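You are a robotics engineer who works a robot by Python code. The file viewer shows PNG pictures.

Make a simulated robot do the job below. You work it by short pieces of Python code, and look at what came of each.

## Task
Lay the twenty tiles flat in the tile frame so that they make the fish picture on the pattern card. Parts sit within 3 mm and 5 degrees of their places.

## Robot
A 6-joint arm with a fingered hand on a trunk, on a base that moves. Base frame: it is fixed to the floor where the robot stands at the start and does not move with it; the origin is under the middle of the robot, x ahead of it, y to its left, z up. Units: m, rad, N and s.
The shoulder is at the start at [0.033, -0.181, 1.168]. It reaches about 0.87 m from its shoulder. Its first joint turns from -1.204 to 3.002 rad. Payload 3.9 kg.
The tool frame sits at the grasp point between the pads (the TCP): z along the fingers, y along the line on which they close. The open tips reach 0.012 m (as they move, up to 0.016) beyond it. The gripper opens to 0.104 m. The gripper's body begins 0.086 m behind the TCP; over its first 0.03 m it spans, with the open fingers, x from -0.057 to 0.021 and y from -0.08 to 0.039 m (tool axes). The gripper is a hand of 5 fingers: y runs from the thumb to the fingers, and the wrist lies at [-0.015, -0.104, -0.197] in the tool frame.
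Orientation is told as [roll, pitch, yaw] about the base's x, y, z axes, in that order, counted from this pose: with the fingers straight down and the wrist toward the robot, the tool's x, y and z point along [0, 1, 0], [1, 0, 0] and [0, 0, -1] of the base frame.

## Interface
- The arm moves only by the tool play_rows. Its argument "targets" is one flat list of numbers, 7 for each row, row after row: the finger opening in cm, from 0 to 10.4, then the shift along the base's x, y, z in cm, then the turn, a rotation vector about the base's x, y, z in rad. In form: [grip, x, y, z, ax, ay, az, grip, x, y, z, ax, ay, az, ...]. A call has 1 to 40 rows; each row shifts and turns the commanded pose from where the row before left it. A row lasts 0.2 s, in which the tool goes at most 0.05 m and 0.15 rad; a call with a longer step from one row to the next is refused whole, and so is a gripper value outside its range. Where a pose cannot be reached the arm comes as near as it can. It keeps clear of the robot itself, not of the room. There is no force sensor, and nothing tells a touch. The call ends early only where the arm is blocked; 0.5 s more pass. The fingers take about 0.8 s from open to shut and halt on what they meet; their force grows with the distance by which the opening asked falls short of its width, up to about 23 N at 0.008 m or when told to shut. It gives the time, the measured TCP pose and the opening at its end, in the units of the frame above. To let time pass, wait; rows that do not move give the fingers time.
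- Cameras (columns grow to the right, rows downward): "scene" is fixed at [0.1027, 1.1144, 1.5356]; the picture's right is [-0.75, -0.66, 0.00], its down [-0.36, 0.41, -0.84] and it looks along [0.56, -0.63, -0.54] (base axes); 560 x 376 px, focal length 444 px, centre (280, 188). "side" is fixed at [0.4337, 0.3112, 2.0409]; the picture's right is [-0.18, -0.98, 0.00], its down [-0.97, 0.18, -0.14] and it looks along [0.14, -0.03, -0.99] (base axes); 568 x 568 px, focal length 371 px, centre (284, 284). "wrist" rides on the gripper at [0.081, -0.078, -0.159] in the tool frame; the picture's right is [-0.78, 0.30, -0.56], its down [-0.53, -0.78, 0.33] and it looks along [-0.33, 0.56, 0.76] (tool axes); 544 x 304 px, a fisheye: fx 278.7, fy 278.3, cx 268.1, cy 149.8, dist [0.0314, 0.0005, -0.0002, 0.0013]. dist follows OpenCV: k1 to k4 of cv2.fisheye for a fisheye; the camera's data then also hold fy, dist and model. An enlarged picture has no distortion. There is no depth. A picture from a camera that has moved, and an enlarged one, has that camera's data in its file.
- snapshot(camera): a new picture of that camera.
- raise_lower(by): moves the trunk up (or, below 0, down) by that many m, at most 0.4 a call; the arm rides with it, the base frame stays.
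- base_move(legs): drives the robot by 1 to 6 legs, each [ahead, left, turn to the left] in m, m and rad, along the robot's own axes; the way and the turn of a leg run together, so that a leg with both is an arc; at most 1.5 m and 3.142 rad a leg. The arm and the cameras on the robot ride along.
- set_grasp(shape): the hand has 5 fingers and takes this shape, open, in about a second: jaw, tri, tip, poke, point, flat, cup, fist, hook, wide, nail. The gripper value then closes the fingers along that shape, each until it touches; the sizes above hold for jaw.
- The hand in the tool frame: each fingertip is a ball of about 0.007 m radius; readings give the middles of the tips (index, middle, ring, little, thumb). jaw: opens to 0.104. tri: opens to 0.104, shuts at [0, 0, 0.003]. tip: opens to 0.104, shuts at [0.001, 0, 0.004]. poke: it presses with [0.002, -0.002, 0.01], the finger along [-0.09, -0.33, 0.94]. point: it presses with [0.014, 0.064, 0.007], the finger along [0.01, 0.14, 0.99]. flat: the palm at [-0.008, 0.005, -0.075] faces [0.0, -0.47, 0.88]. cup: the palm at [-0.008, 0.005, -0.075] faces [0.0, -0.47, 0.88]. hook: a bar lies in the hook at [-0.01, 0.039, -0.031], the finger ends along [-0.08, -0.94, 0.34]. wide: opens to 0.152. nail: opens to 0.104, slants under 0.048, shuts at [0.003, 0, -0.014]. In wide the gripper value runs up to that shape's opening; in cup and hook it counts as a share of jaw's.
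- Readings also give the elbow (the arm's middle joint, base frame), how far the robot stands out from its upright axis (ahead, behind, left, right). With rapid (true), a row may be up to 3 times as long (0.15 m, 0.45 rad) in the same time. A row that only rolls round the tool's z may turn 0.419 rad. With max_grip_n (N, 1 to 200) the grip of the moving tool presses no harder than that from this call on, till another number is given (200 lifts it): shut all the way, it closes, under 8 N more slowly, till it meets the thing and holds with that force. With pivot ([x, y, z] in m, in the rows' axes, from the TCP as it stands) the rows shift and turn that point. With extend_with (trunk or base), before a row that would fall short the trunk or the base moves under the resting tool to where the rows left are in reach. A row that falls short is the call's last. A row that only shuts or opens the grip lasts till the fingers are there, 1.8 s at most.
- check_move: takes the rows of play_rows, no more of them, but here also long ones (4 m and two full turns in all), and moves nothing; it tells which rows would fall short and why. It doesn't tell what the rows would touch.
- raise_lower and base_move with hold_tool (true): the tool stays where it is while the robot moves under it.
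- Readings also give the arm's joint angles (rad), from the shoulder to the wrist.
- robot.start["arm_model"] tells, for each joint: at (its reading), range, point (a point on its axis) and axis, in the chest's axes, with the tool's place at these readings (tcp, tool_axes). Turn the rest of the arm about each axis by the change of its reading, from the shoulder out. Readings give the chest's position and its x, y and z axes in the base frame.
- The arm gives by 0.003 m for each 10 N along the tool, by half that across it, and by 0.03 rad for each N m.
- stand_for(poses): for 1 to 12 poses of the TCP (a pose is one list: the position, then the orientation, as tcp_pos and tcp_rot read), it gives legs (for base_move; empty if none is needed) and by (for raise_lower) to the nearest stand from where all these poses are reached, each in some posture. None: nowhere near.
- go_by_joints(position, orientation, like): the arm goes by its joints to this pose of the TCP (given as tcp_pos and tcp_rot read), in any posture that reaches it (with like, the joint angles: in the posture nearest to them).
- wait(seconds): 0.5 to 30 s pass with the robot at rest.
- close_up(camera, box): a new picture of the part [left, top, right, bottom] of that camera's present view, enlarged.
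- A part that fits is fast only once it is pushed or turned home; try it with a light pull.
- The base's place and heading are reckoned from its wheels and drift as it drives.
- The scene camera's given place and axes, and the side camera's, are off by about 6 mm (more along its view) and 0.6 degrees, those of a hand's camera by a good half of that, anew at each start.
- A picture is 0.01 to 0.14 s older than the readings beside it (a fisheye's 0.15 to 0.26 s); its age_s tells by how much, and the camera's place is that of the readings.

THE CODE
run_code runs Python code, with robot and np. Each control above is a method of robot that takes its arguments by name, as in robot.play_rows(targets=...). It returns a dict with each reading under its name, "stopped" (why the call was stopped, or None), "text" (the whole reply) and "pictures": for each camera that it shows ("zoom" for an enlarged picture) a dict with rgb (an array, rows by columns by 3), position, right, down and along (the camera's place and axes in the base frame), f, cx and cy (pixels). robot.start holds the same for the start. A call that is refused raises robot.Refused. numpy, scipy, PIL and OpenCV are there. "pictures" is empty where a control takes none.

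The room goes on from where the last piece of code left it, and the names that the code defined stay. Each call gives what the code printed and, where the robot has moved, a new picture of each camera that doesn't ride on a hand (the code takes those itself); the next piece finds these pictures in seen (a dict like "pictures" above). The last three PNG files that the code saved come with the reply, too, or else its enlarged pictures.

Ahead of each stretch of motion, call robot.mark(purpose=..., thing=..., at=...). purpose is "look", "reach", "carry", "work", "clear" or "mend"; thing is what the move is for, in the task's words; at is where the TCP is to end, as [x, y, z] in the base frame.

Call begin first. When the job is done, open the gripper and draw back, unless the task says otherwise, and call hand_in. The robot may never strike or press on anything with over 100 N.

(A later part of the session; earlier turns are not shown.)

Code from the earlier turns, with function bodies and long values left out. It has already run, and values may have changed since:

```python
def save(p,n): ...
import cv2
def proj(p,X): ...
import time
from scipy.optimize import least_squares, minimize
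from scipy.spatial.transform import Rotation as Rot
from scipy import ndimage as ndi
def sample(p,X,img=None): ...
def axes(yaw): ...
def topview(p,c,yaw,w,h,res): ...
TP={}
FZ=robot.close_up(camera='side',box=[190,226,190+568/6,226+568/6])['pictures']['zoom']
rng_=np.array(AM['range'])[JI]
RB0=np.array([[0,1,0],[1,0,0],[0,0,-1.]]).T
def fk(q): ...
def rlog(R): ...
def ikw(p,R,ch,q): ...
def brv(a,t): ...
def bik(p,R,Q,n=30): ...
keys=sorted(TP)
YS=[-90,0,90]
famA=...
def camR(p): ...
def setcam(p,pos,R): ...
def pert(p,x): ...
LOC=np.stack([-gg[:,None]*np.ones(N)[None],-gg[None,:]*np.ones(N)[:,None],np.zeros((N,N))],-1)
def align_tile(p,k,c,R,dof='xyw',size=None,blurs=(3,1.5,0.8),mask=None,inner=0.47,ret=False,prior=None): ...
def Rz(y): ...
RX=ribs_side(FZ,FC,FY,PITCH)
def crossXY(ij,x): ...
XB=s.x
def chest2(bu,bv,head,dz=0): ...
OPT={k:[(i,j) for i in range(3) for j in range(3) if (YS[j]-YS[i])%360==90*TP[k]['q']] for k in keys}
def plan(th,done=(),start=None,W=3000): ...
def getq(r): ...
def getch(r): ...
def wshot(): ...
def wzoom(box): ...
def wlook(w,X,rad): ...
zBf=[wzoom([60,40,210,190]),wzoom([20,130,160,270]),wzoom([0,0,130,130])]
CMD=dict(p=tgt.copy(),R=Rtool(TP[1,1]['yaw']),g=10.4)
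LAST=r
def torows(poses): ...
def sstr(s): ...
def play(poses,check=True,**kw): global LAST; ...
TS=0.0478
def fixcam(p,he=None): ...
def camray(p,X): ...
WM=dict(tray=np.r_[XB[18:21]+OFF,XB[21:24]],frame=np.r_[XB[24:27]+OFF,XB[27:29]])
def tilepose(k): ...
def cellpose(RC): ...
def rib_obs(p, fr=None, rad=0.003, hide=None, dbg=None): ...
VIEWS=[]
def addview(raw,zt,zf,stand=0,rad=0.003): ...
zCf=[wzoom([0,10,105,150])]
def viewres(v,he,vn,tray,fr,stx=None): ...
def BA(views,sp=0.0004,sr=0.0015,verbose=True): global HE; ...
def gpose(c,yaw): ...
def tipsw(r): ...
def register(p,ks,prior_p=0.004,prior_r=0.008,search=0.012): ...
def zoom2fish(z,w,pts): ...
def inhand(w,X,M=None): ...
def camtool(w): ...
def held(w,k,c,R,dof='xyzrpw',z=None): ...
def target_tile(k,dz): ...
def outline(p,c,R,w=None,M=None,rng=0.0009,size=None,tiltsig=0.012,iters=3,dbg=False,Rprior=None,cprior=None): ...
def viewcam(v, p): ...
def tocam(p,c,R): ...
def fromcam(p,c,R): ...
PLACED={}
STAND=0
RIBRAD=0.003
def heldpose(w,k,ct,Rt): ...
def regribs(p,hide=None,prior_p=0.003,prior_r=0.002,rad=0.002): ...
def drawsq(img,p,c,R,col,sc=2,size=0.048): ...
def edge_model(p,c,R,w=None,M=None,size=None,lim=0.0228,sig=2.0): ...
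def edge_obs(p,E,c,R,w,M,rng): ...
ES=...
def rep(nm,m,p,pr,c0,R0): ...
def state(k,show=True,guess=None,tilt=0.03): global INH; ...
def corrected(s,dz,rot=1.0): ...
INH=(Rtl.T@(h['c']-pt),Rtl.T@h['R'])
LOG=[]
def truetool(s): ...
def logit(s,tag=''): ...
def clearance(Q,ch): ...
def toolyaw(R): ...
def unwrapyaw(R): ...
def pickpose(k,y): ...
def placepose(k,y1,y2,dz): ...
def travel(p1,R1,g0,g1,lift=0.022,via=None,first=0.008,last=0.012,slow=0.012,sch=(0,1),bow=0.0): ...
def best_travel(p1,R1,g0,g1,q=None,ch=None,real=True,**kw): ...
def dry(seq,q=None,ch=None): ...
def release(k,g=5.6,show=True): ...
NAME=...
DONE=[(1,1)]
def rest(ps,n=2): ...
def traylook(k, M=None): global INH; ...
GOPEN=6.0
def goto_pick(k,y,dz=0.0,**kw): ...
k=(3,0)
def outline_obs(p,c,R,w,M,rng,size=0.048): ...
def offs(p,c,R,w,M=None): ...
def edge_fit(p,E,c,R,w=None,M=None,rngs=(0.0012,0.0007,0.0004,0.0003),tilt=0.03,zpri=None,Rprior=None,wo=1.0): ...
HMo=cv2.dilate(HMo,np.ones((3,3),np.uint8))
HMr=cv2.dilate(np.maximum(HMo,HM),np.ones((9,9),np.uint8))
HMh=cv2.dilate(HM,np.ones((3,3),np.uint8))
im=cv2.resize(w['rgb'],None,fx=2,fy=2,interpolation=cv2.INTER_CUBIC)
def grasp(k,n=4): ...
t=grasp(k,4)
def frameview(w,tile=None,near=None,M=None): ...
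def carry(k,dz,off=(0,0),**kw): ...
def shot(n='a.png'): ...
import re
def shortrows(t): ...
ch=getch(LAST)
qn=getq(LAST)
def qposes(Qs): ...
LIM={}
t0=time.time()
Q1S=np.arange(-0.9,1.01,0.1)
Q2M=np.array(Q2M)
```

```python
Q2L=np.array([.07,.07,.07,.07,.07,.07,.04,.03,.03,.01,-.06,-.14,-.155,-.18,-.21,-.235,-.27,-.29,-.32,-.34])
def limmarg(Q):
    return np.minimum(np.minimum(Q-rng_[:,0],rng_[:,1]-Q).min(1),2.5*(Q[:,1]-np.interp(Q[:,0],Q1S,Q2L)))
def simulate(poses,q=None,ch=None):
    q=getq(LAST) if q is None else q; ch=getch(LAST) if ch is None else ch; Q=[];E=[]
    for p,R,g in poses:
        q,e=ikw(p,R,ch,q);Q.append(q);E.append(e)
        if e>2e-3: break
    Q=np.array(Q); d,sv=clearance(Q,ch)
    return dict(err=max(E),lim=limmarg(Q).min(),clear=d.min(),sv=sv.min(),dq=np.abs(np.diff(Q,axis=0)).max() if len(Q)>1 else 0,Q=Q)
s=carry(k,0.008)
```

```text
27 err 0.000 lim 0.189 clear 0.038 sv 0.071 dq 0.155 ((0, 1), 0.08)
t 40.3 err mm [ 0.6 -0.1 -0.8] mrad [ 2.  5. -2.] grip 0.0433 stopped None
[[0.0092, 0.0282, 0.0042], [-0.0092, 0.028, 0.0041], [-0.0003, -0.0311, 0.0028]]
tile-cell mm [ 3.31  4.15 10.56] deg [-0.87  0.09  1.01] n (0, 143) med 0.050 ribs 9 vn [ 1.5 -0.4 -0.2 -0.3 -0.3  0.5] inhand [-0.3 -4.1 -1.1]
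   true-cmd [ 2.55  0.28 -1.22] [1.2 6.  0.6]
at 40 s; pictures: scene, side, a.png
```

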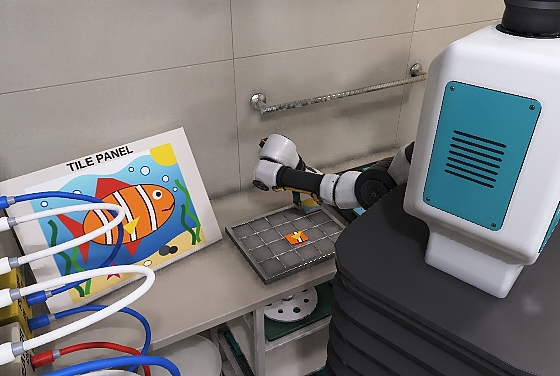

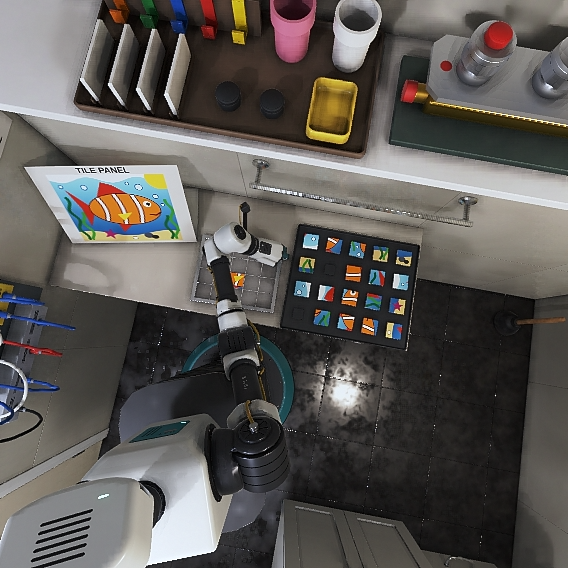

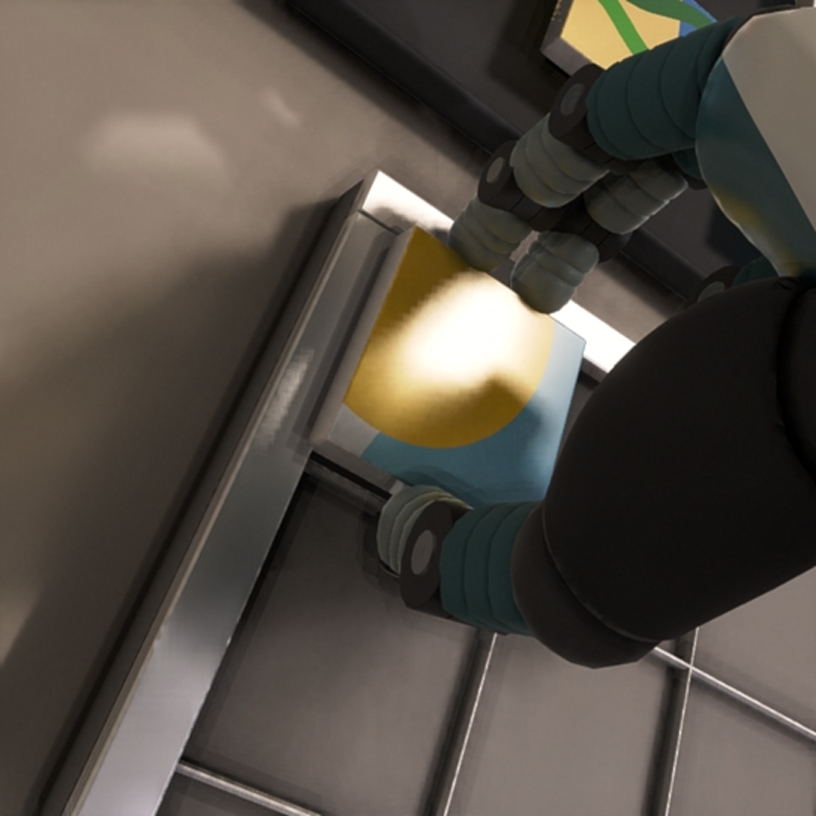

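```python
RIM=dict(iu=0.1015,ou=0.1132,iv=0.127,ov=0.1387,z=0.0016)
def rim_obs(p,rad,hide):
    x=WM['frame']; f,l=axes(x[3]); c=x[:3]+[0,0,RIM['z']]; g=p['rgb'].astype(np.float32).mean(2); H,W=g.shape; out=[]
    for nm,n,t,L in (('u',f,l,0.118),('v',l,f,0.093)):
        for sg in (1,-1):
            for io in 'io':
                for al in np.arange(-L,L+1e-6,0.01275):
                    X0=c+sg*n*RIM[io+nm]+t*al; outw=sg*n*(1 if io=='o' else -1)   # away from the rim's top
                    sil=(X0-p['position'])@outw>-0.003   # no side face shows at this edge
                    ds=np.arange(-rad-.0004,rad+.00041,0.00005); ts=np.linspace(-.004,.004,13)
                    X=X0+ds[None,:,None]*outw+ts[:,None,None]*t; u=proj(p,X[[0,0,-1,-1],[0,-1,0,-1]])
                    if (u<3).any() or (u[:,0]>W-3).any() or (u[:,1]>H-3).any() or (X0-p['position'])@p['along']<0.02: continue
                    cell=(0 if sg>0 else 3,int(np.clip(round(2-al/x[4]),0,4))) if nm=='u' else (int(np.clip(round(1.5-al/x[4]),0,3)),0 if sg>0 else 4)
                    if hide(X0,[cell] if io=='i' else []): continue
                    pr=np.log(ndi.gaussian_filter1d(sample(p,X,g).mean(0),3)+20); gr=np.abs(np.gradient(pr)); j=8+gr[8:-8].argmax()
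                    if gr[j]<0.012 or j in (8,len(gr)-9): continue
                    d=ds[j]+np.clip(0.5*(gr[j-1]-gr[j+1])/(gr[j-1]-2*gr[j]+gr[j+1]-1e-9),-1,1)*0.00005
                    out.append(dict(key=(nm,sg,io,round(al,4)),P=X0,N=outw,ray=camray(p,X0+d*outw),d=d,sil=sil))
    return out
nohide=lambda X,c:False
def rimrep(ro):
    o={}
    for q in ro: o.setdefault(q['key'][:3]+(bool(q['sil']),),[]).append(q['d']*1000)
    print({k_:(len(v),round(float(np.median(v)),2),round(float(np.std(v)),2)) for k_,v in o.items()})
rimrep(sum([rim_obs(viewcam(VIEWS[1],z_)[0],0.0015,nohide) for z_ in zBf],[]))
rimrep(rim_obs(viewcam(VIEWS[2],zCf[0])[0],0.0015,nohide))
# side camera registered on the ribs of the empty frame
def sidereg(p):
    def res(x):
        q=pert(p,x); return np.concatenate([(proj(q,crossXY(ij,WM['frame']))-proj(FZ,RX[ij]))/0.2 for ij in RX]+[(x[:3]-x0[:3])/0.003,(x[3:]-x0[3:])/0.002])
    x0=XB[:6]+np.r_[WM['frame'][:3]-XB[24:27],0,0,0]
    s=least_squares(res,x0,x_scale=1e-3); return s.x
XS=sidereg(FZ); rimrep(rim_obs(pert(FZ,XS),0.0015,nohide))
save(im[:8,:8],'a.png')
```

```text
{('u', 1, 'i', False): (20, 0.51, 0.14), ('v', -1, 'i', False): (18, 0.47, 0.05), ('v', -1, 'o', True): (17, -0.19, 0.07), ('u', -1, 'i', True): (7, 0.66, 0.02), ('u', -1, 'o', True): (6, -0.65, 0.14), ('v', 1, 'i', False): (4, 0.3, 0.02), ('v', 1, 'o', True): (2, -0.07, 0.05)}
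{('u', 1, 'i', False): (8, -0.1, 0.27), ('u', 1, 'o', True): (8, 0.07, 0.03), ('v', -1, 'i', True): (6, 0.41, 0.01)}
{('u', 1, 'i', False): (19, 0.14, 0.13), ('u', 1, 'o', True): (19, 0.08, 0.06), ('u', -1, 'i', True): (19, 0.61, 0.06), ('u', -1, 'o', False): (19, -0.39, 0.08), ('v', 1, 'i', False): (15, 0.27, 0.06), ('v', 1, 'o', True): (13, -0.51, 0.16), ('v', -1, 'i', True): (15, 0.06, 0.07), ('v', -1, 'o', False): (15, -0.28, 0.04)}
at 40 s; pictures: a.png
```

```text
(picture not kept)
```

```python
w=wshot(); fr=WM['frame']; f,l=axes(fr[3])
X=fr[:3]+f*1.6*fr[4]+l*(-0.5)*fr[4]
zr=wlook(w,X,0.025); q=fixcam(zr); print(Rz(-fr[3])@(q['position']-X))
tv=topview(q,X,fr[3],0.03,0.06,0.00005)
for d in(-0.00075,0.00075): tv[::6,int(300+d/0.00005)]=(0,255,0)
save(tv,'a.png')
RIM=dict(iu=0.1013,ou=0.1130,iv=0.1268,ov=0.1384,z=0.0016)
def regcam(p,obs,sp=0.0015,sr=0.002,x0=None):
    P=np.array([o['P'] for o in obs]);Nn=np.array([o['N'] for o in obs]);D=np.array([o['ray'] for o in obs]);S_=np.array([o.get('s',0.00015) for o in obs])
    def ee(x):
        q=pert(p,x); d=D@camR(q).T; Q=q['position']+d*((P[:,2]-q['position'][2])/d[:,2])[:,None]; return ((Q-P)*Nn).sum(1),np.abs(d[:,2])
    def res(x):
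        e,wz=ee(x); e=e*wz/S_; return np.r_[np.sign(e)*np.sqrt(np.log1p(e*e))*np.array([o.get('w',1.0) for o in obs]),x[:3]/sp,x[3:]/sr]
    s=least_squares(lambda x:np.r_[ee(x)[0]/0.0005,x[:3]/sp,x[3:]/sr],np.zeros(6),loss='soft_l1',x_scale=1e-3)
    s=least_squares(res,s.x,x_scale=1e-3); return s.x,ee(s.x)[0],np.linalg.inv(s.jac.T@s.jac)
q=pert(FZ,XS); ro=[o for o in rim_obs(q,0.0015,nohide)]
dx,e,_=regcam(q,ro,0.003,0.001); q2=pert(q,dx); rimrep(rim_obs(q2,0.0015,nohide))
SIDE=(q2['position'],camR(q2))
def sideframe():
    z=robot.close_up(camera='side',box=[190,226,190+568/6,226+568/6])['pictures']['zoom']; return setcam(z,*SIDE)
def sidetile(p,k):
    ct,Rt_=target_tile(k,0); h=edge_fit(p,ES[k],ct,Rt_,rngs=(0.002,0.001,0.0006),tilt=0.0005,zpri=(ct[2],0.00005),wo=0.3); Rf=Rz(WM['frame'][3])
    return h,Rf.T@(h['c']-ct)*1000,np.degrees(rlog(h['R']@Rt_.T)[2])
h,d,yw=sidetile(sideframe(),(1,1)); print(d,yw,h['n'],h['med'])
```

```text
[0.0794 0.0042 0.1716]
{('u', 1, 'i', False): (19, 0.16, 0.07), ('u', 1, 'o', True): (19, 0.05, 0.02), ('u', -1, 'i', True): (19, 0.14, 0.05), ('u', -1, 'o', False): (19, 0.07, 0.04), ('v', 1, 'i', False): (15, -0.06, 0.02), ('v', 1, 'o', True): (14, -0.1, 0.12), ('v', -1, 'i', True): (15, -0.07, 0.04), ('v', -1, 'o', False): (15, -0.06, 0.06)}
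[ 0.4097  0.2128 -0.0006] 0.49479555215477916 (757, 235) 0.06206395819306182
at 40 s; pictures: a.png
```

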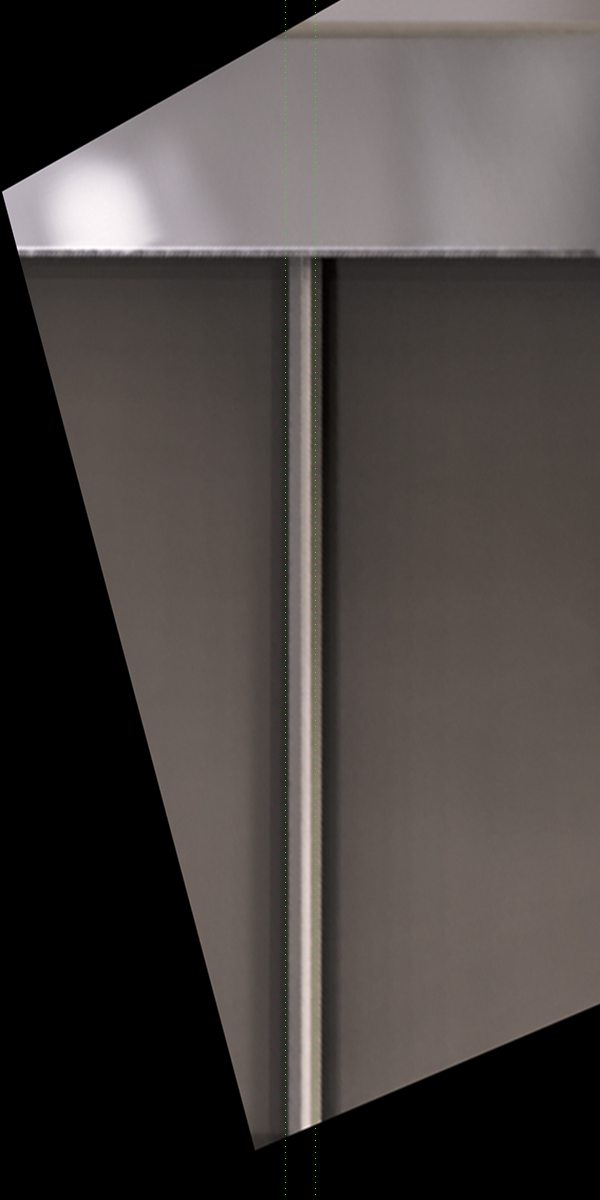

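```python
RIBW=0.00025
def rib2(p,hide,rad):
    x=WM['frame']; f,l=axes(x[3]); out=[]
    for o in rib_obs(p,rad=rad,hide=hide):
        n,t=(f,l) if o['ax']==0 else (l,f); X=x[:3]+n*o['idx']*x[4]+t*o['al']*x[4]; d=X-p['position']
        if abs(d@n)/abs(d[2])<0.17: continue
        out.append(dict(key=('rib',o['ax'],round(o['idx'],2),round(o['al'],2)),P=X+n*o['sg']*RIBW,N=n*o['sg'],ray=o['ray'],s=0.00008,d=o['d']*o['sg']))
    return out
for v,zs_ in ((VIEWS[1],zBf),(VIEWS[2],zCf)):
  for zr_ in (0.0006,0.0016,0.0026):
    RIM['z']=zr_; qs=[viewcam(v,z_)[0] for z_ in zs_]
    ob=sum([rib2(q,None,0.001) for q in qs],[]); rb=sum([rim_obs(q,0.0012,nohide) for q in qs],[])
    dx,e,_=regcam(qs[0],ob+rb); print(zr_,len(ob),len(rb),'rib med %.3f rim med %.3f'%(np.median(np.abs(e[:len(ob)]))*1000,np.median(np.abs(e[len(ob):]))*1000))
    for o,ee in zip(rb,e[len(ob):]): o['d']=ee
    rimrep(rb)
save(im[:8,:8],'a.png')
```

```text
0.0006 115 75 rib med 0.022 rim med 0.244
{('u', 1, 'i', False): (20, -0.22, 0.12), ('v', -1, 'i', False): (19, 0.05, 0.04), ('v', -1, 'o', True): (17, 0.38, 0.07), ('u', -1, 'i', True): (7, 0.28, 0.02), ('u', -1, 'o', True): (6, -0.22, 0.14), ('v', 1, 'i', False): (4, -0.68, 0.01), ('v', 1, 'o', True): (2, 1.06, 0.04)}
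0.0016 115 75 rib med 0.027 rim med 0.226
{('u', 1, 'i', False): (20, 0.42, 0.12), ('v', -1, 'i', False): (19, 0.06, 0.05), ('v', -1, 'o', True): (17, 0.32, 0.09), ('u', -1, 'i', True): (7, 0.22, 0.02), ('u', -1, 'o', True): (6, -0.21, 0.13), ('v', 1, 'i', False): (4, 0.26, 0.02), ('v', 1, 'o', True): (2, 0.09, 0.05)}
0.0026 115 56 rib med 0.019 rim med 0.216
{('u', 1, 'i', False): (6, 1.13, 0.05), ('v', -1, 'i', False): (18, 0.08, 0.05), ('v', -1, 'o', True): (17, 0.25, 0.08), ('u', -1, 'i', True): (7, 0.21, 0.02), ('u', -1, 'o', True): (6, -0.25, 0.14), ('v', 1, 'o', True): (2, -0.96, 0.04)}
0.0006 6 28 rib med 0.491 rim med 0.039
{('u', 1, 'i', False): (8, -0.06, 0.04), ('u', 1, 'o', True): (8, -0.01, 0.05), ('v', -1, 'i', True): (6, -0.01, 0.02), ('v', -1, 'o', False): (6, -0.03, 0.13)}
0.0016 6 28 rib med 0.017 rim med 0.029
{('u', 1, 'i', False): (8, -0.01, 0.27), ('u', 1, 'o', True): (8, -0.0, 0.04), ('v', -1, 'i', True): (6, -0.0, 0.02), ('v', -1, 'o', False): (6, -0.09, 0.14)}
0.0026 6 28 rib med 0.439 rim med 0.051
{('u', 1, 'i', False): (8, 0.04, 0.28), ('u', 1, 'o', True): (8, -0.01, 0.04), ('v', -1, 'i', True): (6, -0.02, 0.02), ('v', -1, 'o', False): (6, -0.02, 0.14)}
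at 40 s; pictures: a.png
```

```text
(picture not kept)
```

```python
RIM['z']=0.0014
LAID={}   # tile -> (offset in frame axes, yaw offset), from the side camera
LAID[(1,1)]=(d*[1,1,0]/1000,np.radians(yw))
def laidpose(k):
    ct,Rt_=target_tile(k,0); o,y=LAID[k]; return ct+Rz(WM['frame'][3])@o,Rz(y)@Rt_
def regview(w,tile=None,kheld=None,rad0=0.004,verbose=False):
    cam=fixcam(w)['position']
    def occl(X):
        b=inhand(w,X,HMr)
        if tile is not None:
            c,R=tile
            for dz in (0,-0.004,-0.008):
                P=X+(cam-X)*((c[2]+dz-X[:,2])/(cam[2]-X[:,2]))[:,None]; b|=np.abs(((P-c)@R)[:,:2]).max(1)<0.027
        return b
    def hide(X,cells):
        if np.linalg.norm(X-cam)>0.29 or any(c in PLACED for c in cells): return True
        return occl(X[None]+np.array([[0,0,0],[.005,0,0],[-.005,0,0],[0,.005,0],[0,-.005,0]])).any()
    x=WM['frame']; f,l=axes(x[3]); pts=proj(w,np.array([x[:3]+f*a+l*b for a in np.linspace(-.113,.113,10) for b in np.linspace(-.138,.138,12)]))
    zs_=[fixcam(wzoom(b)) for b in ([110,20,260,170],[110,154,260,304],[230,20,380,170],[230,154,380,304],[0,20,140,170],[0,154,140,304]) if ((pts>b[:2])&(pts<b[2:])).all(1).sum()>1]
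    tz={}
    for kk in LAID:
        if kk==kheld: continue
        c,R=laidpose(kk); u=proj(w,c)
        if np.linalg.norm(c-cam)<0.27 and 5<u[0]<540 and -10<u[1]<315 and (~occl(c+np.array([[a,b,0] for a in(-.016,0,.016) for b in(-.016,0,.016)])@R.T)).sum()>=4:
            z=wlook(w,c,0.038)
            if z is not None: tz[kk]=fixcam(z)
    dx=np.zeros(6); p0=fixcam(w)
    for rad in (rad0,0.0012,0.0006):
        ob={}
        for z in zs_:
            q=pert(z,dx)
            for o in rib2(q,hide,rad): ob[o['key']]=o
            for o in rim_obs(q,rad,hide): o['s']=0.0002; o['w']=0.6; ob[o['key']]=o
        ob=list(ob.values()); nr=sum(o['key'][0]=='rib' for o in ob); nm=len(ob)-nr
        for kk,z in tz.items():
            q=pert(z,dx); c,R=laidpose(kk)
            P,Nn,D=edge_obs(q,ES[kk],c,R,None,None,rad); Pw=c+P@R.T
            if len(P)==0: continue
            m=~occl(Pw); m[np.arange(len(m))%6>0]=False
            for P_,N_,D_ in zip(Pw[m],Nn[m]@R.T,D[m]@camR(q)): ob.append(dict(key=('t',kk),P=P_,N=N_,ray=D_,s=0.0001,w=0.4))
        dx,e,cov=regcam(p0,ob)
    info_=dict(ribs=nr,rims=nm,tiles=(len(tz),len(ob)-nr-nm),med=round(float(np.median(np.abs(e)))*1000,3))
    return dx,cov,info_
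def fit_held(k,w,c0,R0,M,tilt=0.03):
    z=wlook(w,c0,0.039); pr=fixcam(z); best=None
    inits=[(c0,R0)]
    for tr in range(2):
        for c_,R_ in inits:
            h=edge_fit(pr,ES[k],c_,R_,w,M,rngs=(0.002,0.0012,0.0007,0.0004,0.0003),tilt=tilt,Rprior=R0)
            if h is not None:
                h['score']=(h['n'][0]/len(ES[k]['P'])+h['n'][1]/300)/(1+(h['med']/0.08)**2)
                if best is None or h['score']>best['score']: best=h
        if best is not None and best['n'][0]>0.55*len(ES[k]['P']) and best['med']<0.06: break
        a=align_tile(pr,k,c0,R0,'xyw',mask=~inhand(w,c0+(LOC*TS)@R0.T,M),blurs=(5,3,2))
        inits=[(a['c'],a['R']),(c0-[0,0,0.005],R0),(c0-[0,0,0.009],R0)]
    return z,pr,best
def state(k,guess=None,M=None,rad0=0.004):
    global INH
    M=HMh if M is None else M
    w=wshot(); pt,Rtl=camtool(w); c0,R0=(pt+Rtl@INH[0],Rtl@INH[1]) if guess is None else guess
    z,pr,h=fit_held(k,w,c0,R0,M)
    INH=(Rtl.T@(h['c']-pt),Rtl.T@h['R'])
    dx,cov,inf=regview(w,(h['c'],h['R']),k,rad0); p=pert(pr,dx)
    ct,Rt_=target_tile(k,0); Rf=Rz(WM['frame'][3])
    cc,RR=fromcam(p,*tocam(pr,h['c'],h['R']))
    J=np.c_[np.eye(3),-np.cross(np.eye(3),cc-p['position']).T*-1]; sg=np.sqrt(np.diag(J@cov@J.T))
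    d=Rf.T@(cc-ct)*1000; dr=np.degrees(Rf.T@rlog(RR@Rt_.T))
    print('TILE-CELL mm',np.round(d,2),'deg',np.round(dr,2),'| n',h['n'],'med %.3f'%h['med'],'inhand',np.round(INH[0]*1000,1),'\n   ',inf,'sig',np.round(sg*1000,2),'dx',np.round(dx*1000,1))
    return dict(w=w,z=z,c=cc,R=RR,ct=ct,Rt=Rt_,p=p,h=h,d=d,dr=dr,dx=dx)
def overlay(s,n='a.png'):
    z=wzoom([150,100,350,300]); p=setcam(z,s['p']['position'],camR(s['p'])); im=cv2.resize(z['rgb'],None,fx=1.6,fy=1.6,interpolation=cv2.INTER_CUBIC)
    drawsq(im,p,s['c'],s['R'],(0,255,0),1.6); x=WM['frame']
    for R in range(4):
        for C in range(5):
            c,y=cellpose((R,C))
            if (c-p['position'])@p['along']>0.08 and (R,C) not in PLACED: drawsq(im,p,c,Rz(y),(255,0,255),1.6,x[4])
    save(im,n)
INH=(np.array([-0.001,-0.0003,0.0028]),(lambda pt,Rtl:Rtl.T@t['h']['R'])(*camtool(t['w'])))
s=state(k); logit(s); overlay(s)
```

```text
TILE-CELL mm [ 1.04 -0.25  4.64] deg [ 0.68 -0.92 -0.09] | n (245, 209) med 0.024 inhand [-1.3 -0.1  3.8] 
    {'ribs': 7, 'rims': 9, 'tiles': (0, 0), 'med': 0.021} sig [0.24 0.19 0.37] dx [ 0.3 -0.3 -1.4 -0.3 -0.1 -0. ]
   true-cmd [ 1.32 -0.01 -2.4 ] [1.1 6.2 0.1]
at 40 s; pictures: a.png
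```

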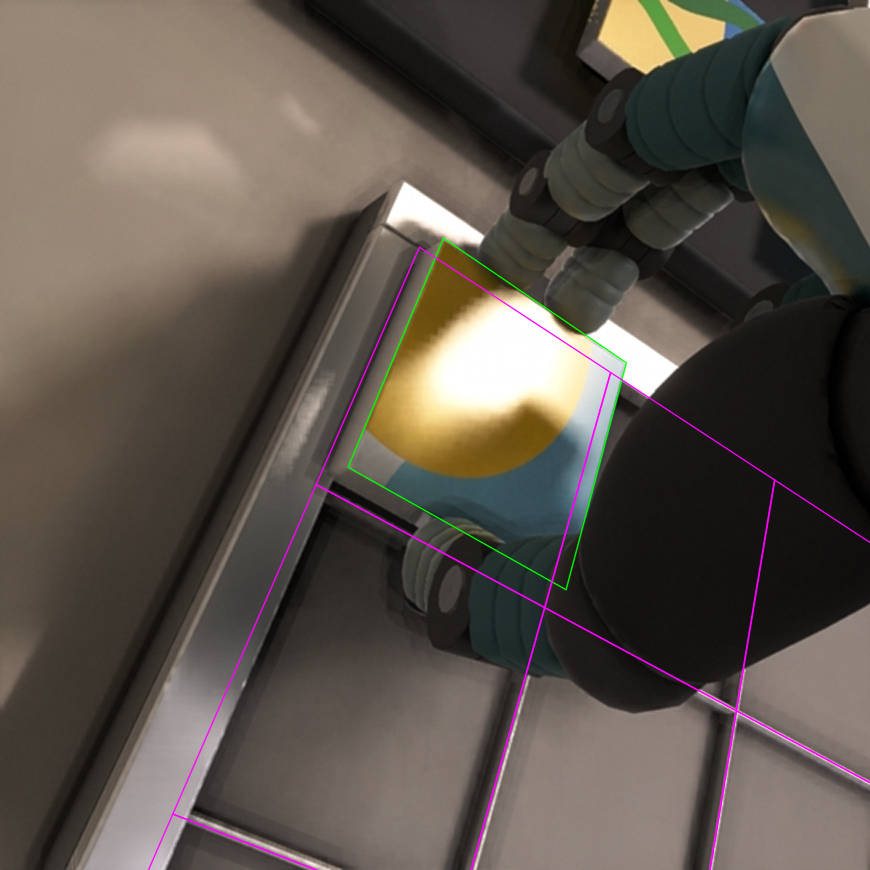

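```python
def corrected(s,tgt,rot=1.0,tilt=0.7):
    f,l=axes(WM['frame'][3]); rvv=rlog(s['Rt']@s['R'].T)*np.array([tilt,tilt,rot])
    Rn=Rot.from_rotvec(rvv).as_matrix()@CMD['R']; tc=CMD['p']+CMD['R']@INH[0]+(s['ct']+(f*tgt[0]+l*tgt[1]+[0,0,tgt[2]])/1000-s['c'])
    return tc-Rn@INH[0],Rn
def adjust(k,s,tgt,**kw):
    p,R=corrected(s,tgt,**kw); dz=CMD['p'][2]-p[2]
    ps=[(p,R,0)] if dz<0.002 else [(p+[0,0,dz*0.7],R,0),(p,R,0)]
    r=play(rest(ps,2)); print(np.array(r['fingertips'])[[0,1,4]].tolist())
    s=state(k); logit(s,'adj'); overlay(s); return s
s=adjust(k,s,(-0.25,0.3,4.2))
```

```text
t 40.9 err mm [-0.6 -0.2 -0.2] mrad [-1.  1. -1.] grip 0.0433 stopped None
[[0.0092, 0.0282, 0.0042], [-0.0092, 0.028, 0.0041], [-0.0003, -0.0311, 0.0028]]
TILE-CELL mm [-1.14 -0.52  4.89] deg [ 0.   -0.39  0.03] | n (245, 207) med 0.019 inhand [-1.4  0.   4. ] 
    {'ribs': 6, 'rims': 9, 'tiles': (0, 0), 'med': 0.017} sig [0.25 0.21 0.36] dx [-0.  -1.2 -1.  -0.6  0.2 -0. ]
   true-cmd [ 0.53 -0.71 -1.47] [-2.5  1.3 -0.2]
at 41 s; pictures: scene, side, a.png
```

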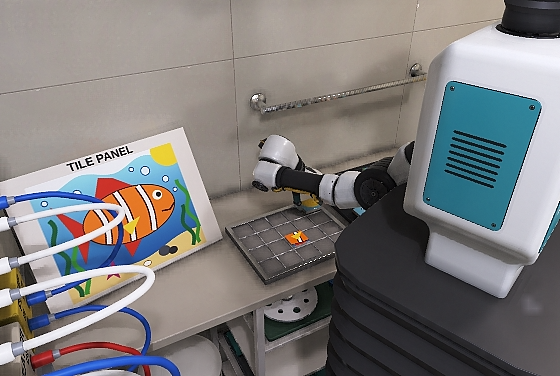

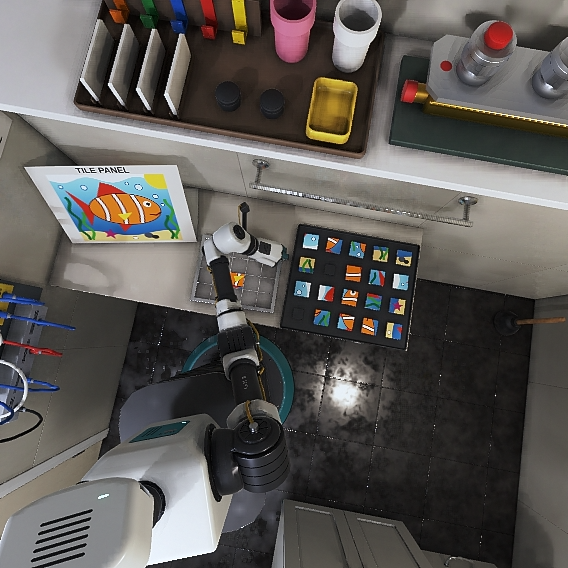

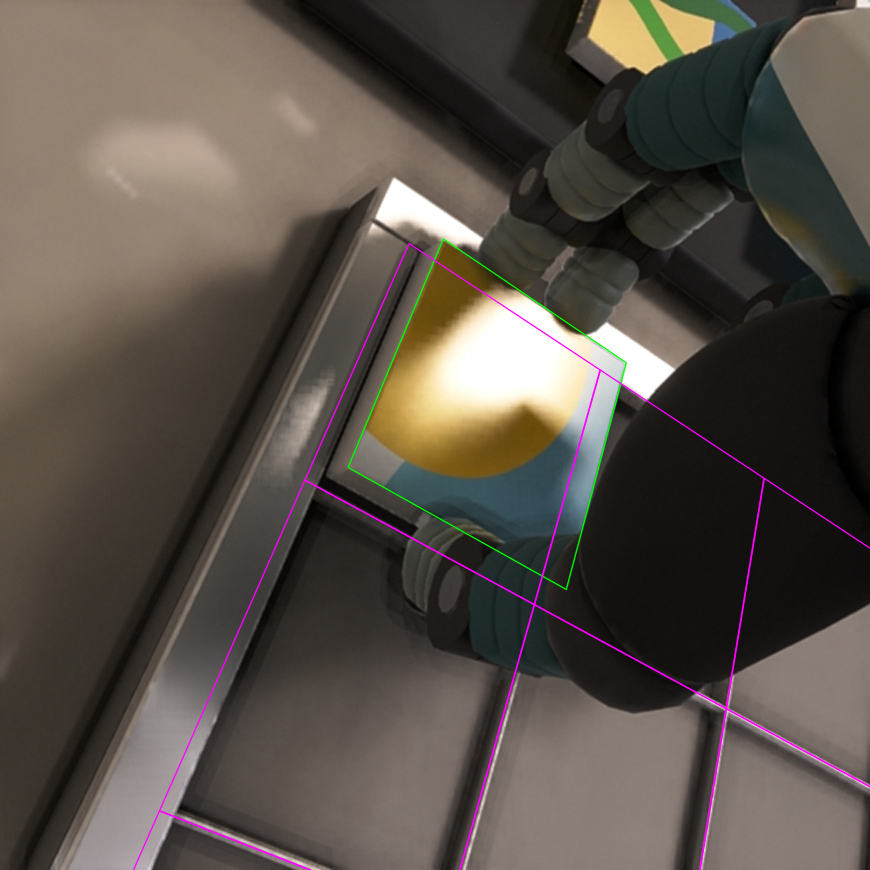

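```python
def jac(q=None,ch=None):
    q=getq(LAST) if q is None else q; ch=getch(LAST) if ch is None else ch
    pp,RR,P,A=fk(q); return np.vstack([ch[1]@np.cross(A,pp-P).T,ch[1]@A.T])
J=jac(); Rf=Rz(WM['frame'][3]); Ji=np.linalg.inv(J)
e0=np.r_[Rf@LOG[-2][1],Rf@LOG[-2][2]]; e1=np.r_[Rf@LOG[-1][1],Rf@LOG[-1][2]]
rvv=np.radians(-np.array([0.68,-0.92,-0.09]))*[.7,.7,1]
dc=np.r_[Rf@np.array([-1.29,0.55,-0.44]),Rf@rvv*1000]
print('err before',Ji@e0,'\nerr after ',Ji@e1,'\ncmd step  ',Ji@dc,'\ntrue step ',Ji@(dc+e1-e0))
print(np.round(np.vstack([Rf.T@J[:3],Rf.T@J[3:]]),2)); print(getq(LAST),LAST['chest position'],LAST['chest axes'])
save(im[:8,:8],'a.png')
```

```text
err before [ 10.3453   2.8658 -22.9971   7.0368   6.1973   4.2123] 
err after  [  3.6549   1.5592 -11.6723   0.2501   4.4075   3.9672] 
cmd step   [  6.372   -2.2614 -15.3766  -4.7242  -5.0766  -1.2102] 
true step  [ -0.3184  -3.568   -4.0518 -11.5109  -6.8664  -1.4553]
[[ 0.48  0.18  0.21 -0.09  0.2   0.04]
 [ 0.17 -0.65  0.06  0.14  0.09 -0.01]
 [ 0.47  0.08  0.27 -0.15 -0.04  0.01]
 [ 0.33 -0.82  0.38  0.9   0.42 -0.01]
 [-0.94 -0.29 -0.92  0.4  -0.71 -0.62]
 [ 0.   -0.49 -0.11 -0.16  0.57 -0.78]]
[ 0.513 -0.122  0.892 -0.717 -1.7    1.984] [0.2021, 0.5702, 1.3415] [[1.0, 0.003, -0.002], [-0.003, 1.0, 0.0017], [0.002, -0.0017, 1.0]]
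at 41 s; pictures: a.png
```

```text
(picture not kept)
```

```python
q_b=getq(LAST); c_b=LAST['chest position']
s=adjust(k,s,(-0.25,0.3,4.4),rot=0,tilt=0); print((getq(LAST)-q_b)*1000,LAST['chest position'],LAST['chest axes'])
```

```text
t 41.6 err mm [-0.3 -0.9  0.6] mrad [-1.  1. -0.] grip 0.0433 stopped None
[[0.0092, 0.0282, 0.0042], [-0.0092, 0.028, 0.0041], [-0.0003, -0.0311, 0.0028]]
TILE-CELL mm [-0.44  0.48  4.33] deg [-0.04 -0.64 -0.05] | n (245, 203) med 0.023 inhand [-1.3 -0.2  3.5] 
    {'ribs': 7, 'rims': 9, 'tiles': (0, 0), 'med': 0.044} sig [0.25 0.21 0.36] dx [-0.6  0.  -1.4 -0.5  0.5 -0.5]
   true-cmd [ 0.19 -0.76 -2.01] [-3.1  1.5 -0.8]
[  5.   0. -11.   1.   4.   4.] [0.2021, 0.5702, 1.3415] [[1.0, 0.003, -0.002], [-0.003, 1.0, 0.0018], [0.002, -0.0018, 1.0]]
at 42 s; pictures: scene, side, a.png
```

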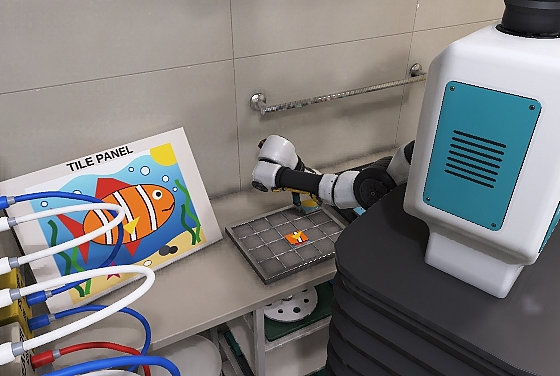

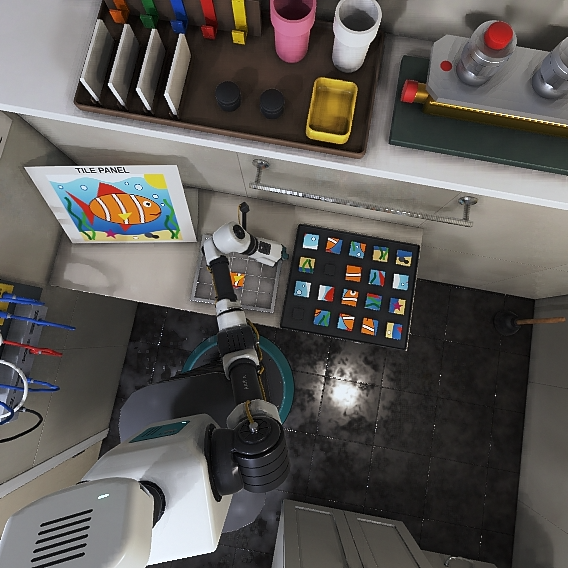

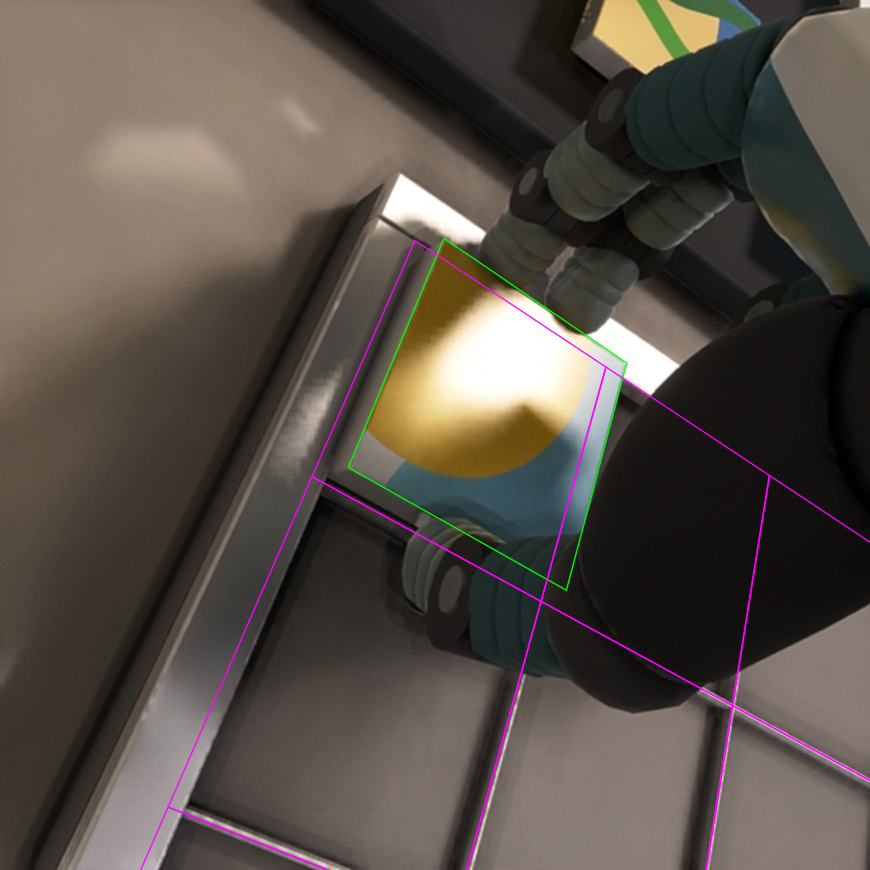

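```python
def release(k,g=None):
    g=GOPEN if g is None else g
    robot.mark(purpose='clear',thing=NAME[k],at=[float(v) for v in CMD['p']+[0,0,0.02]])
    r=play([(CMD['p'],CMD['R'],g)],check=False); print(np.array(r['fingertips'])[[0,1,4]].tolist())
    pt,Rtl=camtool(wshot()); ct,Rt_=target_tile(k,0)
    s=state(k,guess=(pt+Rtl@INH[0]-[0,0,max(0,LASTS['d'][2]/1000-0.0005)],Rt_),M=HMo); logit(s,'rel'); overlay(s)
    return s
LASTS=s; s=release(k)
```

```text
t 43.0 err mm [-0.3 -0.9  0.7] mrad [-1.  1. -0.] grip 0.06 stopped None
[[0.0085, 0.0362, 0.0037], [-0.0093, 0.0372, 0.0035], [0.0002, -0.0382, 0.0032]]
TILE-CELL mm [-1.6  -0.62 -1.91] deg [ 0.16 -0.15  0.15] | n (245, 310) med 0.032 inhand [-2.2  0.6  9.6] 
    {'ribs': 6, 'rims': 9, 'tiles': (0, 0), 'med': 0.043} sig [0.24 0.2  0.33] dx [-0.8 -0.1 -1.7 -0.3  0.1 -0.3]
   true-cmd [ 0.08 -0.87 -2.22] [-2.8  1.  -0.6]
at 43 s; pictures: scene, side, a.png
```

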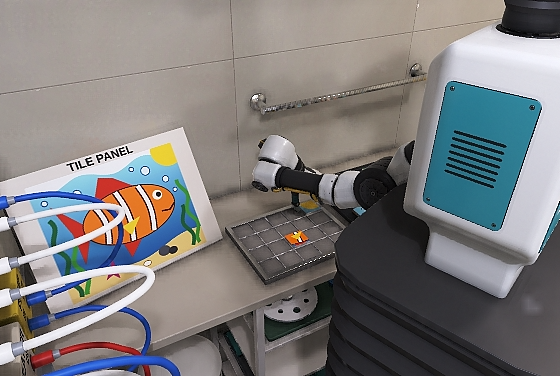

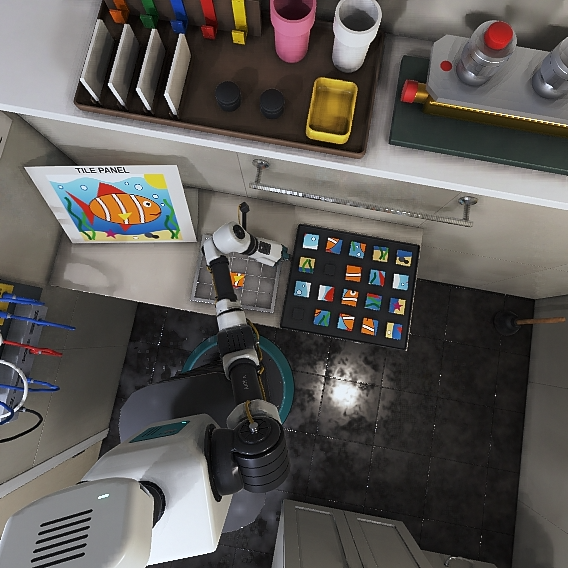

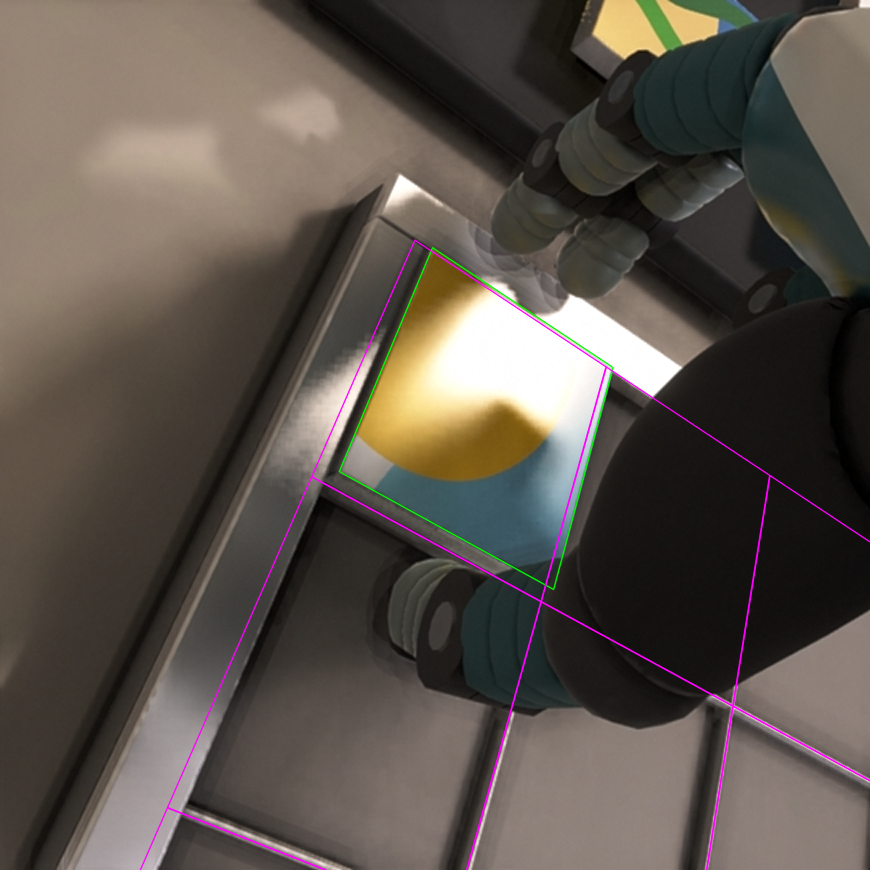

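```python
PLACED[(0,4)]=(3,0); DONE.append((3,0))
def evalposes(ch,fam=famA):
    G=[]
    for k in keys:
        c,y0=tilepose(k)
        for y in YS: G.append([*c[:2],0.85,y0+np.radians(y)])
    for k in keys:
        c,y0=cellpose(TP[k]['cell'])
        for y in YS: G.append([*c[:2],0.85,y0+np.radians(y)])
    G=np.array(G); G[:,2]=0.828
    p=(G[:,:3]-ch[0])@ch[1]; R=ch[1].T@(brv([0,0,1],G[:,3])@RB0)
    sc_=np.full(len(G),-9.);QQ=np.zeros((len(G),6))
    def marg(Q,E,s):
        d,sv=clearance(Q,ch)
        m=np.minimum.reduce([limmarg(Q)/0.08,d/0.006,sv/0.025])
        m[(E>1e-4)|(Q[:,1]>1.5)|(np.sign(Q[:,4])!=np.sign(s[4]))]=-9
        return m
    for s in fam:
        i=np.where(sc_<1)[0]
        Q,E=bik(p[i],R[i],np.tile(s,(len(i),1)).astype(float),25); m=marg(Q,E,s)
        g=m>0
        if g.any():
            Q2,E2=bik(p[i][g]+np.array([0,0,0.022])@ch[1],R[i][g],Q[g],10); m[g]=np.minimum(m[g],marg(Q2,E2,s))
        b=m>sc_[i]; sc_[i[b]]=m[b]; QQ[i[b]]=Q[b]
    return sc_[:60].reshape(20,3),sc_[60:].reshape(20,3),QQ
t0=time.time();EV={}
for bv in np.arange(0.335,0.73,0.035):
    for h in range(-10,66,5):
        EV[(float(round(bv,3)),h)]=evalposes(chest2(0.022,bv,np.radians(h)))
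print(time.time()-t0)
def tilesummary():
  for n,k in enumerate(keys):
    if k in DONE: continue
    best=max(((min(EV[st][0][n,i],EV[st][1][n,j]),st,YS[i],YS[j]) for st in EV for i,j in OPT[k]))
    print(k,TP[k]['cell'],'best same %.1f'%best[0],best[1:],[(YS[i],YS[j],'%.1f'%max(EV[s][0][n,i] for s in EV),'%.1f'%max(EV[s][1][n,j] for s in EV)) for i,j in OPT[k]])
tilesummary()
def showplan(th,start):
    ps,sm=plan(th,done=DONE,start=start,W=600)
    for b in ps[:3]: print(th,bin(b[0]).count('1'),round(b[1],1),b[2])
    if ps:
        d=set(DONE)
        for s,c in ps[0][2]:
            if c: d.add(c)
            new=[k for n,k in enumerate(keys) if sm[s]>>n&1 and k not in d]; d|=set(new)
            print('   ',s,'carried',c,'here',[(k,TP[k]['cell'],[(YS[i],YS[j],round(float(min(EV[s][0][keys.index(k),i],EV[s][1][keys.index(k),j])),1)) for i,j in OPT[k] if min(EV[s][0][keys.index(k),i],EV[s][1][keys.index(k),j])>th]) for k in new])
showplan(0.9,(0.615,20))
```

```text
21.63008737564087
(0, 0) (0, 1) best same 2.0 ((0.405, 45), -90, 90) [(-90, 90, '2.0', '4.6'), (90, -90, '-0.0', '1.8')]
(0, 1) (2, 1) best same 0.8 ((0.405, 55), 0, -90) [(0, -90, '5.3', '0.8'), (90, 0, '-0.0', '4.0')]
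(0, 2) (1, 4) best same 1.2 ((0.615, 35), -90, 90) [(-90, 90, '1.2', '5.3'), (90, -90, '-0.1', '3.3')]
(0, 3) (3, 4) best same 1.5 ((0.65, 30), 0, 0) [(-90, -90, '2.7', '0.5'), (0, 0, '5.2', '4.0'), (90, 90, '-1.4', '4.5')]
(0, 4) (3, 3) best same -1.3 ((0.615, 45), 0, 0) [(-90, -90, '1.9', '0.1'), (0, 0, '4.9', '3.9'), (90, 90, '-2.4', '4.6')]
(1, 0) (3, 0) best same 2.9 ((0.72, 35), -90, 90) [(-90, 90, '4.3', '4.8'), (90, -90, '4.8', '0.6')]
(1, 2) (1, 2) best same 3.9 ((0.615, 15), 0, 90) [(-90, 0, '4.3', '4.9'), (0, 90, '5.4', '5.3')]
(1, 3) (1, 0) best same 1.8 ((0.51, 35), 90, 90) [(-90, -90, '4.3', '1.3'), (0, 0, '5.3', '4.9'), (90, 90, '3.7', '5.3')]
(1, 4) (0, 0) best same 1.0 ((0.475, 50), 90, 0) [(0, -90, '5.4', '-1.2'), (90, 0, '2.9', '4.4')]
(2, 0) (0, 3) best same 4.3 ((0.475, 40), 0, 90) [(-90, 0, '4.4', '5.3'), (0, 90, '5.3', '4.6')]
(2, 1) (0, 2) best same 2.2 ((0.72, 20), 90, 0) [(0, -90, '5.4', '2.7'), (90, 0, '5.1', '5.3')]
(2, 2) (1, 3) best same 1.7 ((0.685, 25), 90, 0) [(0, -90, '5.4', '2.4'), (90, 0, '5.1', '4.8')]
(2, 3) (2, 0) best same -8.3 ((0.65, 40), 90, 0) [(0, -90, '5.4', '0.8'), (90, 0, '4.9', '4.0')]
(2, 4) (3, 1) best same -9.0 ((0.72, 65), 90, 0) [(0, -90, '5.3', '0.5'), (90, 0, '4.1', '3.7')]
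(3, 1) (2, 4) best same 3.7 ((0.58, 10), 90, 90) [(-90, -90, '4.7', '1.3'), (0, 0, '4.8', '4.7'), (90, 90, '4.4', '5.1')]
(3, 2) (1, 1) best same -2.1 ((0.545, 25), 0, -90) [(0, -90, '4.8', '1.5'), (90, 0, '4.4', '4.7')]
(3, 3) (2, 3) best same 1.3 ((0.685, 30), 90, 0) [(0, -90, '4.9', '0.7'), (90, 0, '4.4', '4.5')]
(3, 4) (3, 2) best same 1.9 ((0.72, 5), 0, 90) [(-90, 0, '5.4', '3.6'), (0, 90, '4.8', '4.5')]
at 43 s; pictures: none, as the robot has not moved
```

```python
def plan(th,done=(),start=None,W=600,steps=14):
    sts=list(EV); idx={k:n for n,k in enumerate(keys)}
    sm={s:sum(1<<n for n,k in enumerate(keys) if any(min(EV[s][0][n,i],EV[s][1][n,j])>th for i,j in OPT[k])) for s in sts}
    pk={s:[sum(1<<n for n,k in enumerate(keys) if len(OPT[k])>o and EV[s][0][n,OPT[k][o][0]]>th) for o in range(3)] for s in sts}
    pl={s:[sum(1<<n for n,k in enumerate(keys) if len(OPT[k])>o and EV[s][1][n,OPT[k][o][1]]>th) for o in range(3)] for s in sts}
    rar=[1+1.5/(0.3+sum(sm[s]>>n&1 for s in sts))**.5 for n in range(20)]
    d0=sum(1<<idx[k] for k in done); val={}
    def V(m):
        if m not in val: val[m]=sum(rar[n] for n in range(20) if m>>n&1)
        return val[m]
    beam=[(d0|sm[start],0,[(start,None)])]
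    for step in range(steps):
        fin=[b for b in beam if b[0]==(1<<20)-1]
        if fin: return sorted(fin,key=lambda b:b[1])[:4],sm
        nx={}
        for m,c,pa in beam:
            s=pa[-1][0]
            for t in sts:
                if t==s: continue
                m2=m|sm[t]; c2=c+abs(t[0]-s[0])/0.2+abs(t[1]-s[1])/40+(0.15 if t[0]!=s[0] else 0)
                car=((pk[s][0]&pl[t][0])|(pk[s][1]&pl[t][1])|(pk[s][2]&pl[t][2]))&~m2
                ns=[n for n in range(20) if car>>n&1]; ns=sorted(ns,key=lambda n:-rar[n])[:3] or [None]
                for n in ns:
                    m3=m2 if n is None else m2|1<<n
                    if (m3,t) not in nx or nx[m3,t][1]>c2: nx[m3,t]=(m3,c2,pa+[(t,None if n is None else keys[n])])
        allb=sorted(nx.values(),key=lambda b:-V(b[0])+0.15*b[1]); cnt={}; beam=[]
        for b in allb:
            t=b[2][-1][0]; cnt[t]=cnt.get(t,0)+1
            if cnt[t]<=10: beam.append(b)
    return beam[:2],sm
for s_ in EV:
    for k_,t_ in (((0,0),1.7),((0,2),1.1)):
        n=keys.index(k_)
        if EV[s_][0][n,0]>t_: EV[s_][0][n,0]=2.0
t0=time.time()
for th in (0.75,1.2): showplan(th,(0.615,20))
print(time.time()-t0)
```

```text
0.75 20 8.6 [((0.615, 20), None), ((0.615, 40), (3, 3)), ((0.72, 25), (0, 4)), ((0.685, 40), (3, 2)), ((0.545, 40), None), ((0.72, 55), (2, 4)), ((0.72, 10), None), ((0.475, 50), (2, 3)), ((0.405, 55), None)]
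0.75 20 8.8 [((0.615, 20), None), ((0.615, 40), (3, 3)), ((0.72, 25), (0, 4)), ((0.685, 40), (3, 2)), ((0.72, 10), None), ((0.475, 50), (2, 3)), ((0.405, 55), None), ((0.545, 40), None), ((0.72, 50), (2, 4))]
0.75 20 8.8 [((0.615, 20), None), ((0.615, 40), (3, 3)), ((0.72, 25), (0, 4)), ((0.685, 40), (3, 2)), ((0.72, 10), None), ((0.475, 50), (2, 3)), ((0.405, 55), None), ((0.545, 40), None), ((0.65, 65), (2, 4))]
    (0.615, 20) carried None here [((0, 0), (0, 1), [(-90, 90, 2.0)]), ((0, 2), (1, 4), [(-90, 90, 2.0)]), ((1, 2), (1, 2), [(0, 90, 3.2)]), ((2, 0), (0, 3), [(0, 90, 3.9)]), ((3, 1), (2, 4), [(90, 90, 1.6)])]
    (0.615, 40) carried (3, 3) here [((1, 0), (3, 0), [(-90, 90, 0.9)])]
    (0.72, 25) carried (0, 4) here [((2, 1), (0, 2), [(90, 0, 1.9)]), ((2, 2), (1, 3), [(90, 0, 0.9)])]
    (0.685, 40) carried (3, 2) here [((0, 3), (3, 4), [(0, 0, 1.0)])]
    (0.545, 40) carried None here [((1, 3), (1, 0), [(90, 90, 1.3)])]
    (0.72, 55) carried (2, 4) here []
    (0.72, 10) carried None here [((3, 4), (3, 2), [(0, 90, 1.2)])]
    (0.475, 50) carried (2, 3) here [((1, 4), (0, 0), [(90, 0, 1.0)])]
    (0.405, 55) carried None here [((0, 1), (2, 1), [(0, -90, 0.8)])]
1.2 19 9.2 [((0.615, 20), None), ((0.685, 30), (0, 3)), ((0.58, 30), None), ((0.72, 30), (0, 4)), ((0.72, 10), None), ((0.72, 35), (3, 2)), ((0.615, 35), None), ((0.615, 65), (2, 3)), ((0.44, 40), None), ((0.44, 50), (1, 4)), ((0.44, 45), None), ((0.44, 40), None), ((0.44, 35), None), ((0.51, 35), None), ((0.72, 50), (2, 4))]
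1.2 19 9.3 [((0.615, 20), None), ((0.685, 30), (0, 3)), ((0.58, 30), None), ((0.72, 30), (0, 4)), ((0.72, 10), None), ((0.72, 35), (3, 2)), ((0.615, 35), None), ((0.615, 65), (2, 3)), ((0.44, 40), None), ((0.44, 50), (1, 4)), ((0.44, 45), None), ((0.44, 40), None), ((0.44, 35), None), ((0.51, 35), None), ((0.685, 60), (2, 4))]
    (0.615, 20) carried None here [((0, 0), (0, 1), [(-90, 90, 2.0)]), ((0, 2), (1, 4), [(-90, 90, 2.0)]), ((1, 2), (1, 2), [(0, 90, 3.2)]), ((2, 0), (0, 3), [(0, 90, 3.9)]), ((3, 1), (2, 4), [(90, 90, 1.6)])]
    (0.685, 30) carried (0, 3) here [((1, 0), (3, 0), [(-90, 90, 1.7)]), ((2, 1), (0, 2), [(90, 0, 1.4)]), ((2, 2), (1, 3), [(90, 0, 1.5)]), ((3, 3), (2, 3), [(90, 0, 1.3)])]
    (0.58, 30) carried None here []
    (0.72, 30) carried (0, 4) here []
    (0.72, 10) carried None here [((3, 4), (3, 2), [(0, 90, 1.2)])]
    (0.72, 35) carried (3, 2) here []
    (0.615, 35) carried None here []
    (0.615, 65) carried (2, 3) here []
    (0.44, 40) carried None here [((1, 3), (1, 0), [(90, 90, 1.5)])]
    (0.44, 50) carried (1, 4) here []
    (0.44, 45) carried None here []
    (0.44, 40) carried None here []
    (0.44, 35) carried None here []
    (0.51, 35) carried None here []
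    (0.72, 50) carried (2, 4) here []
11.295268535614014
at 43 s; pictures: none, as the robot has not moved
```

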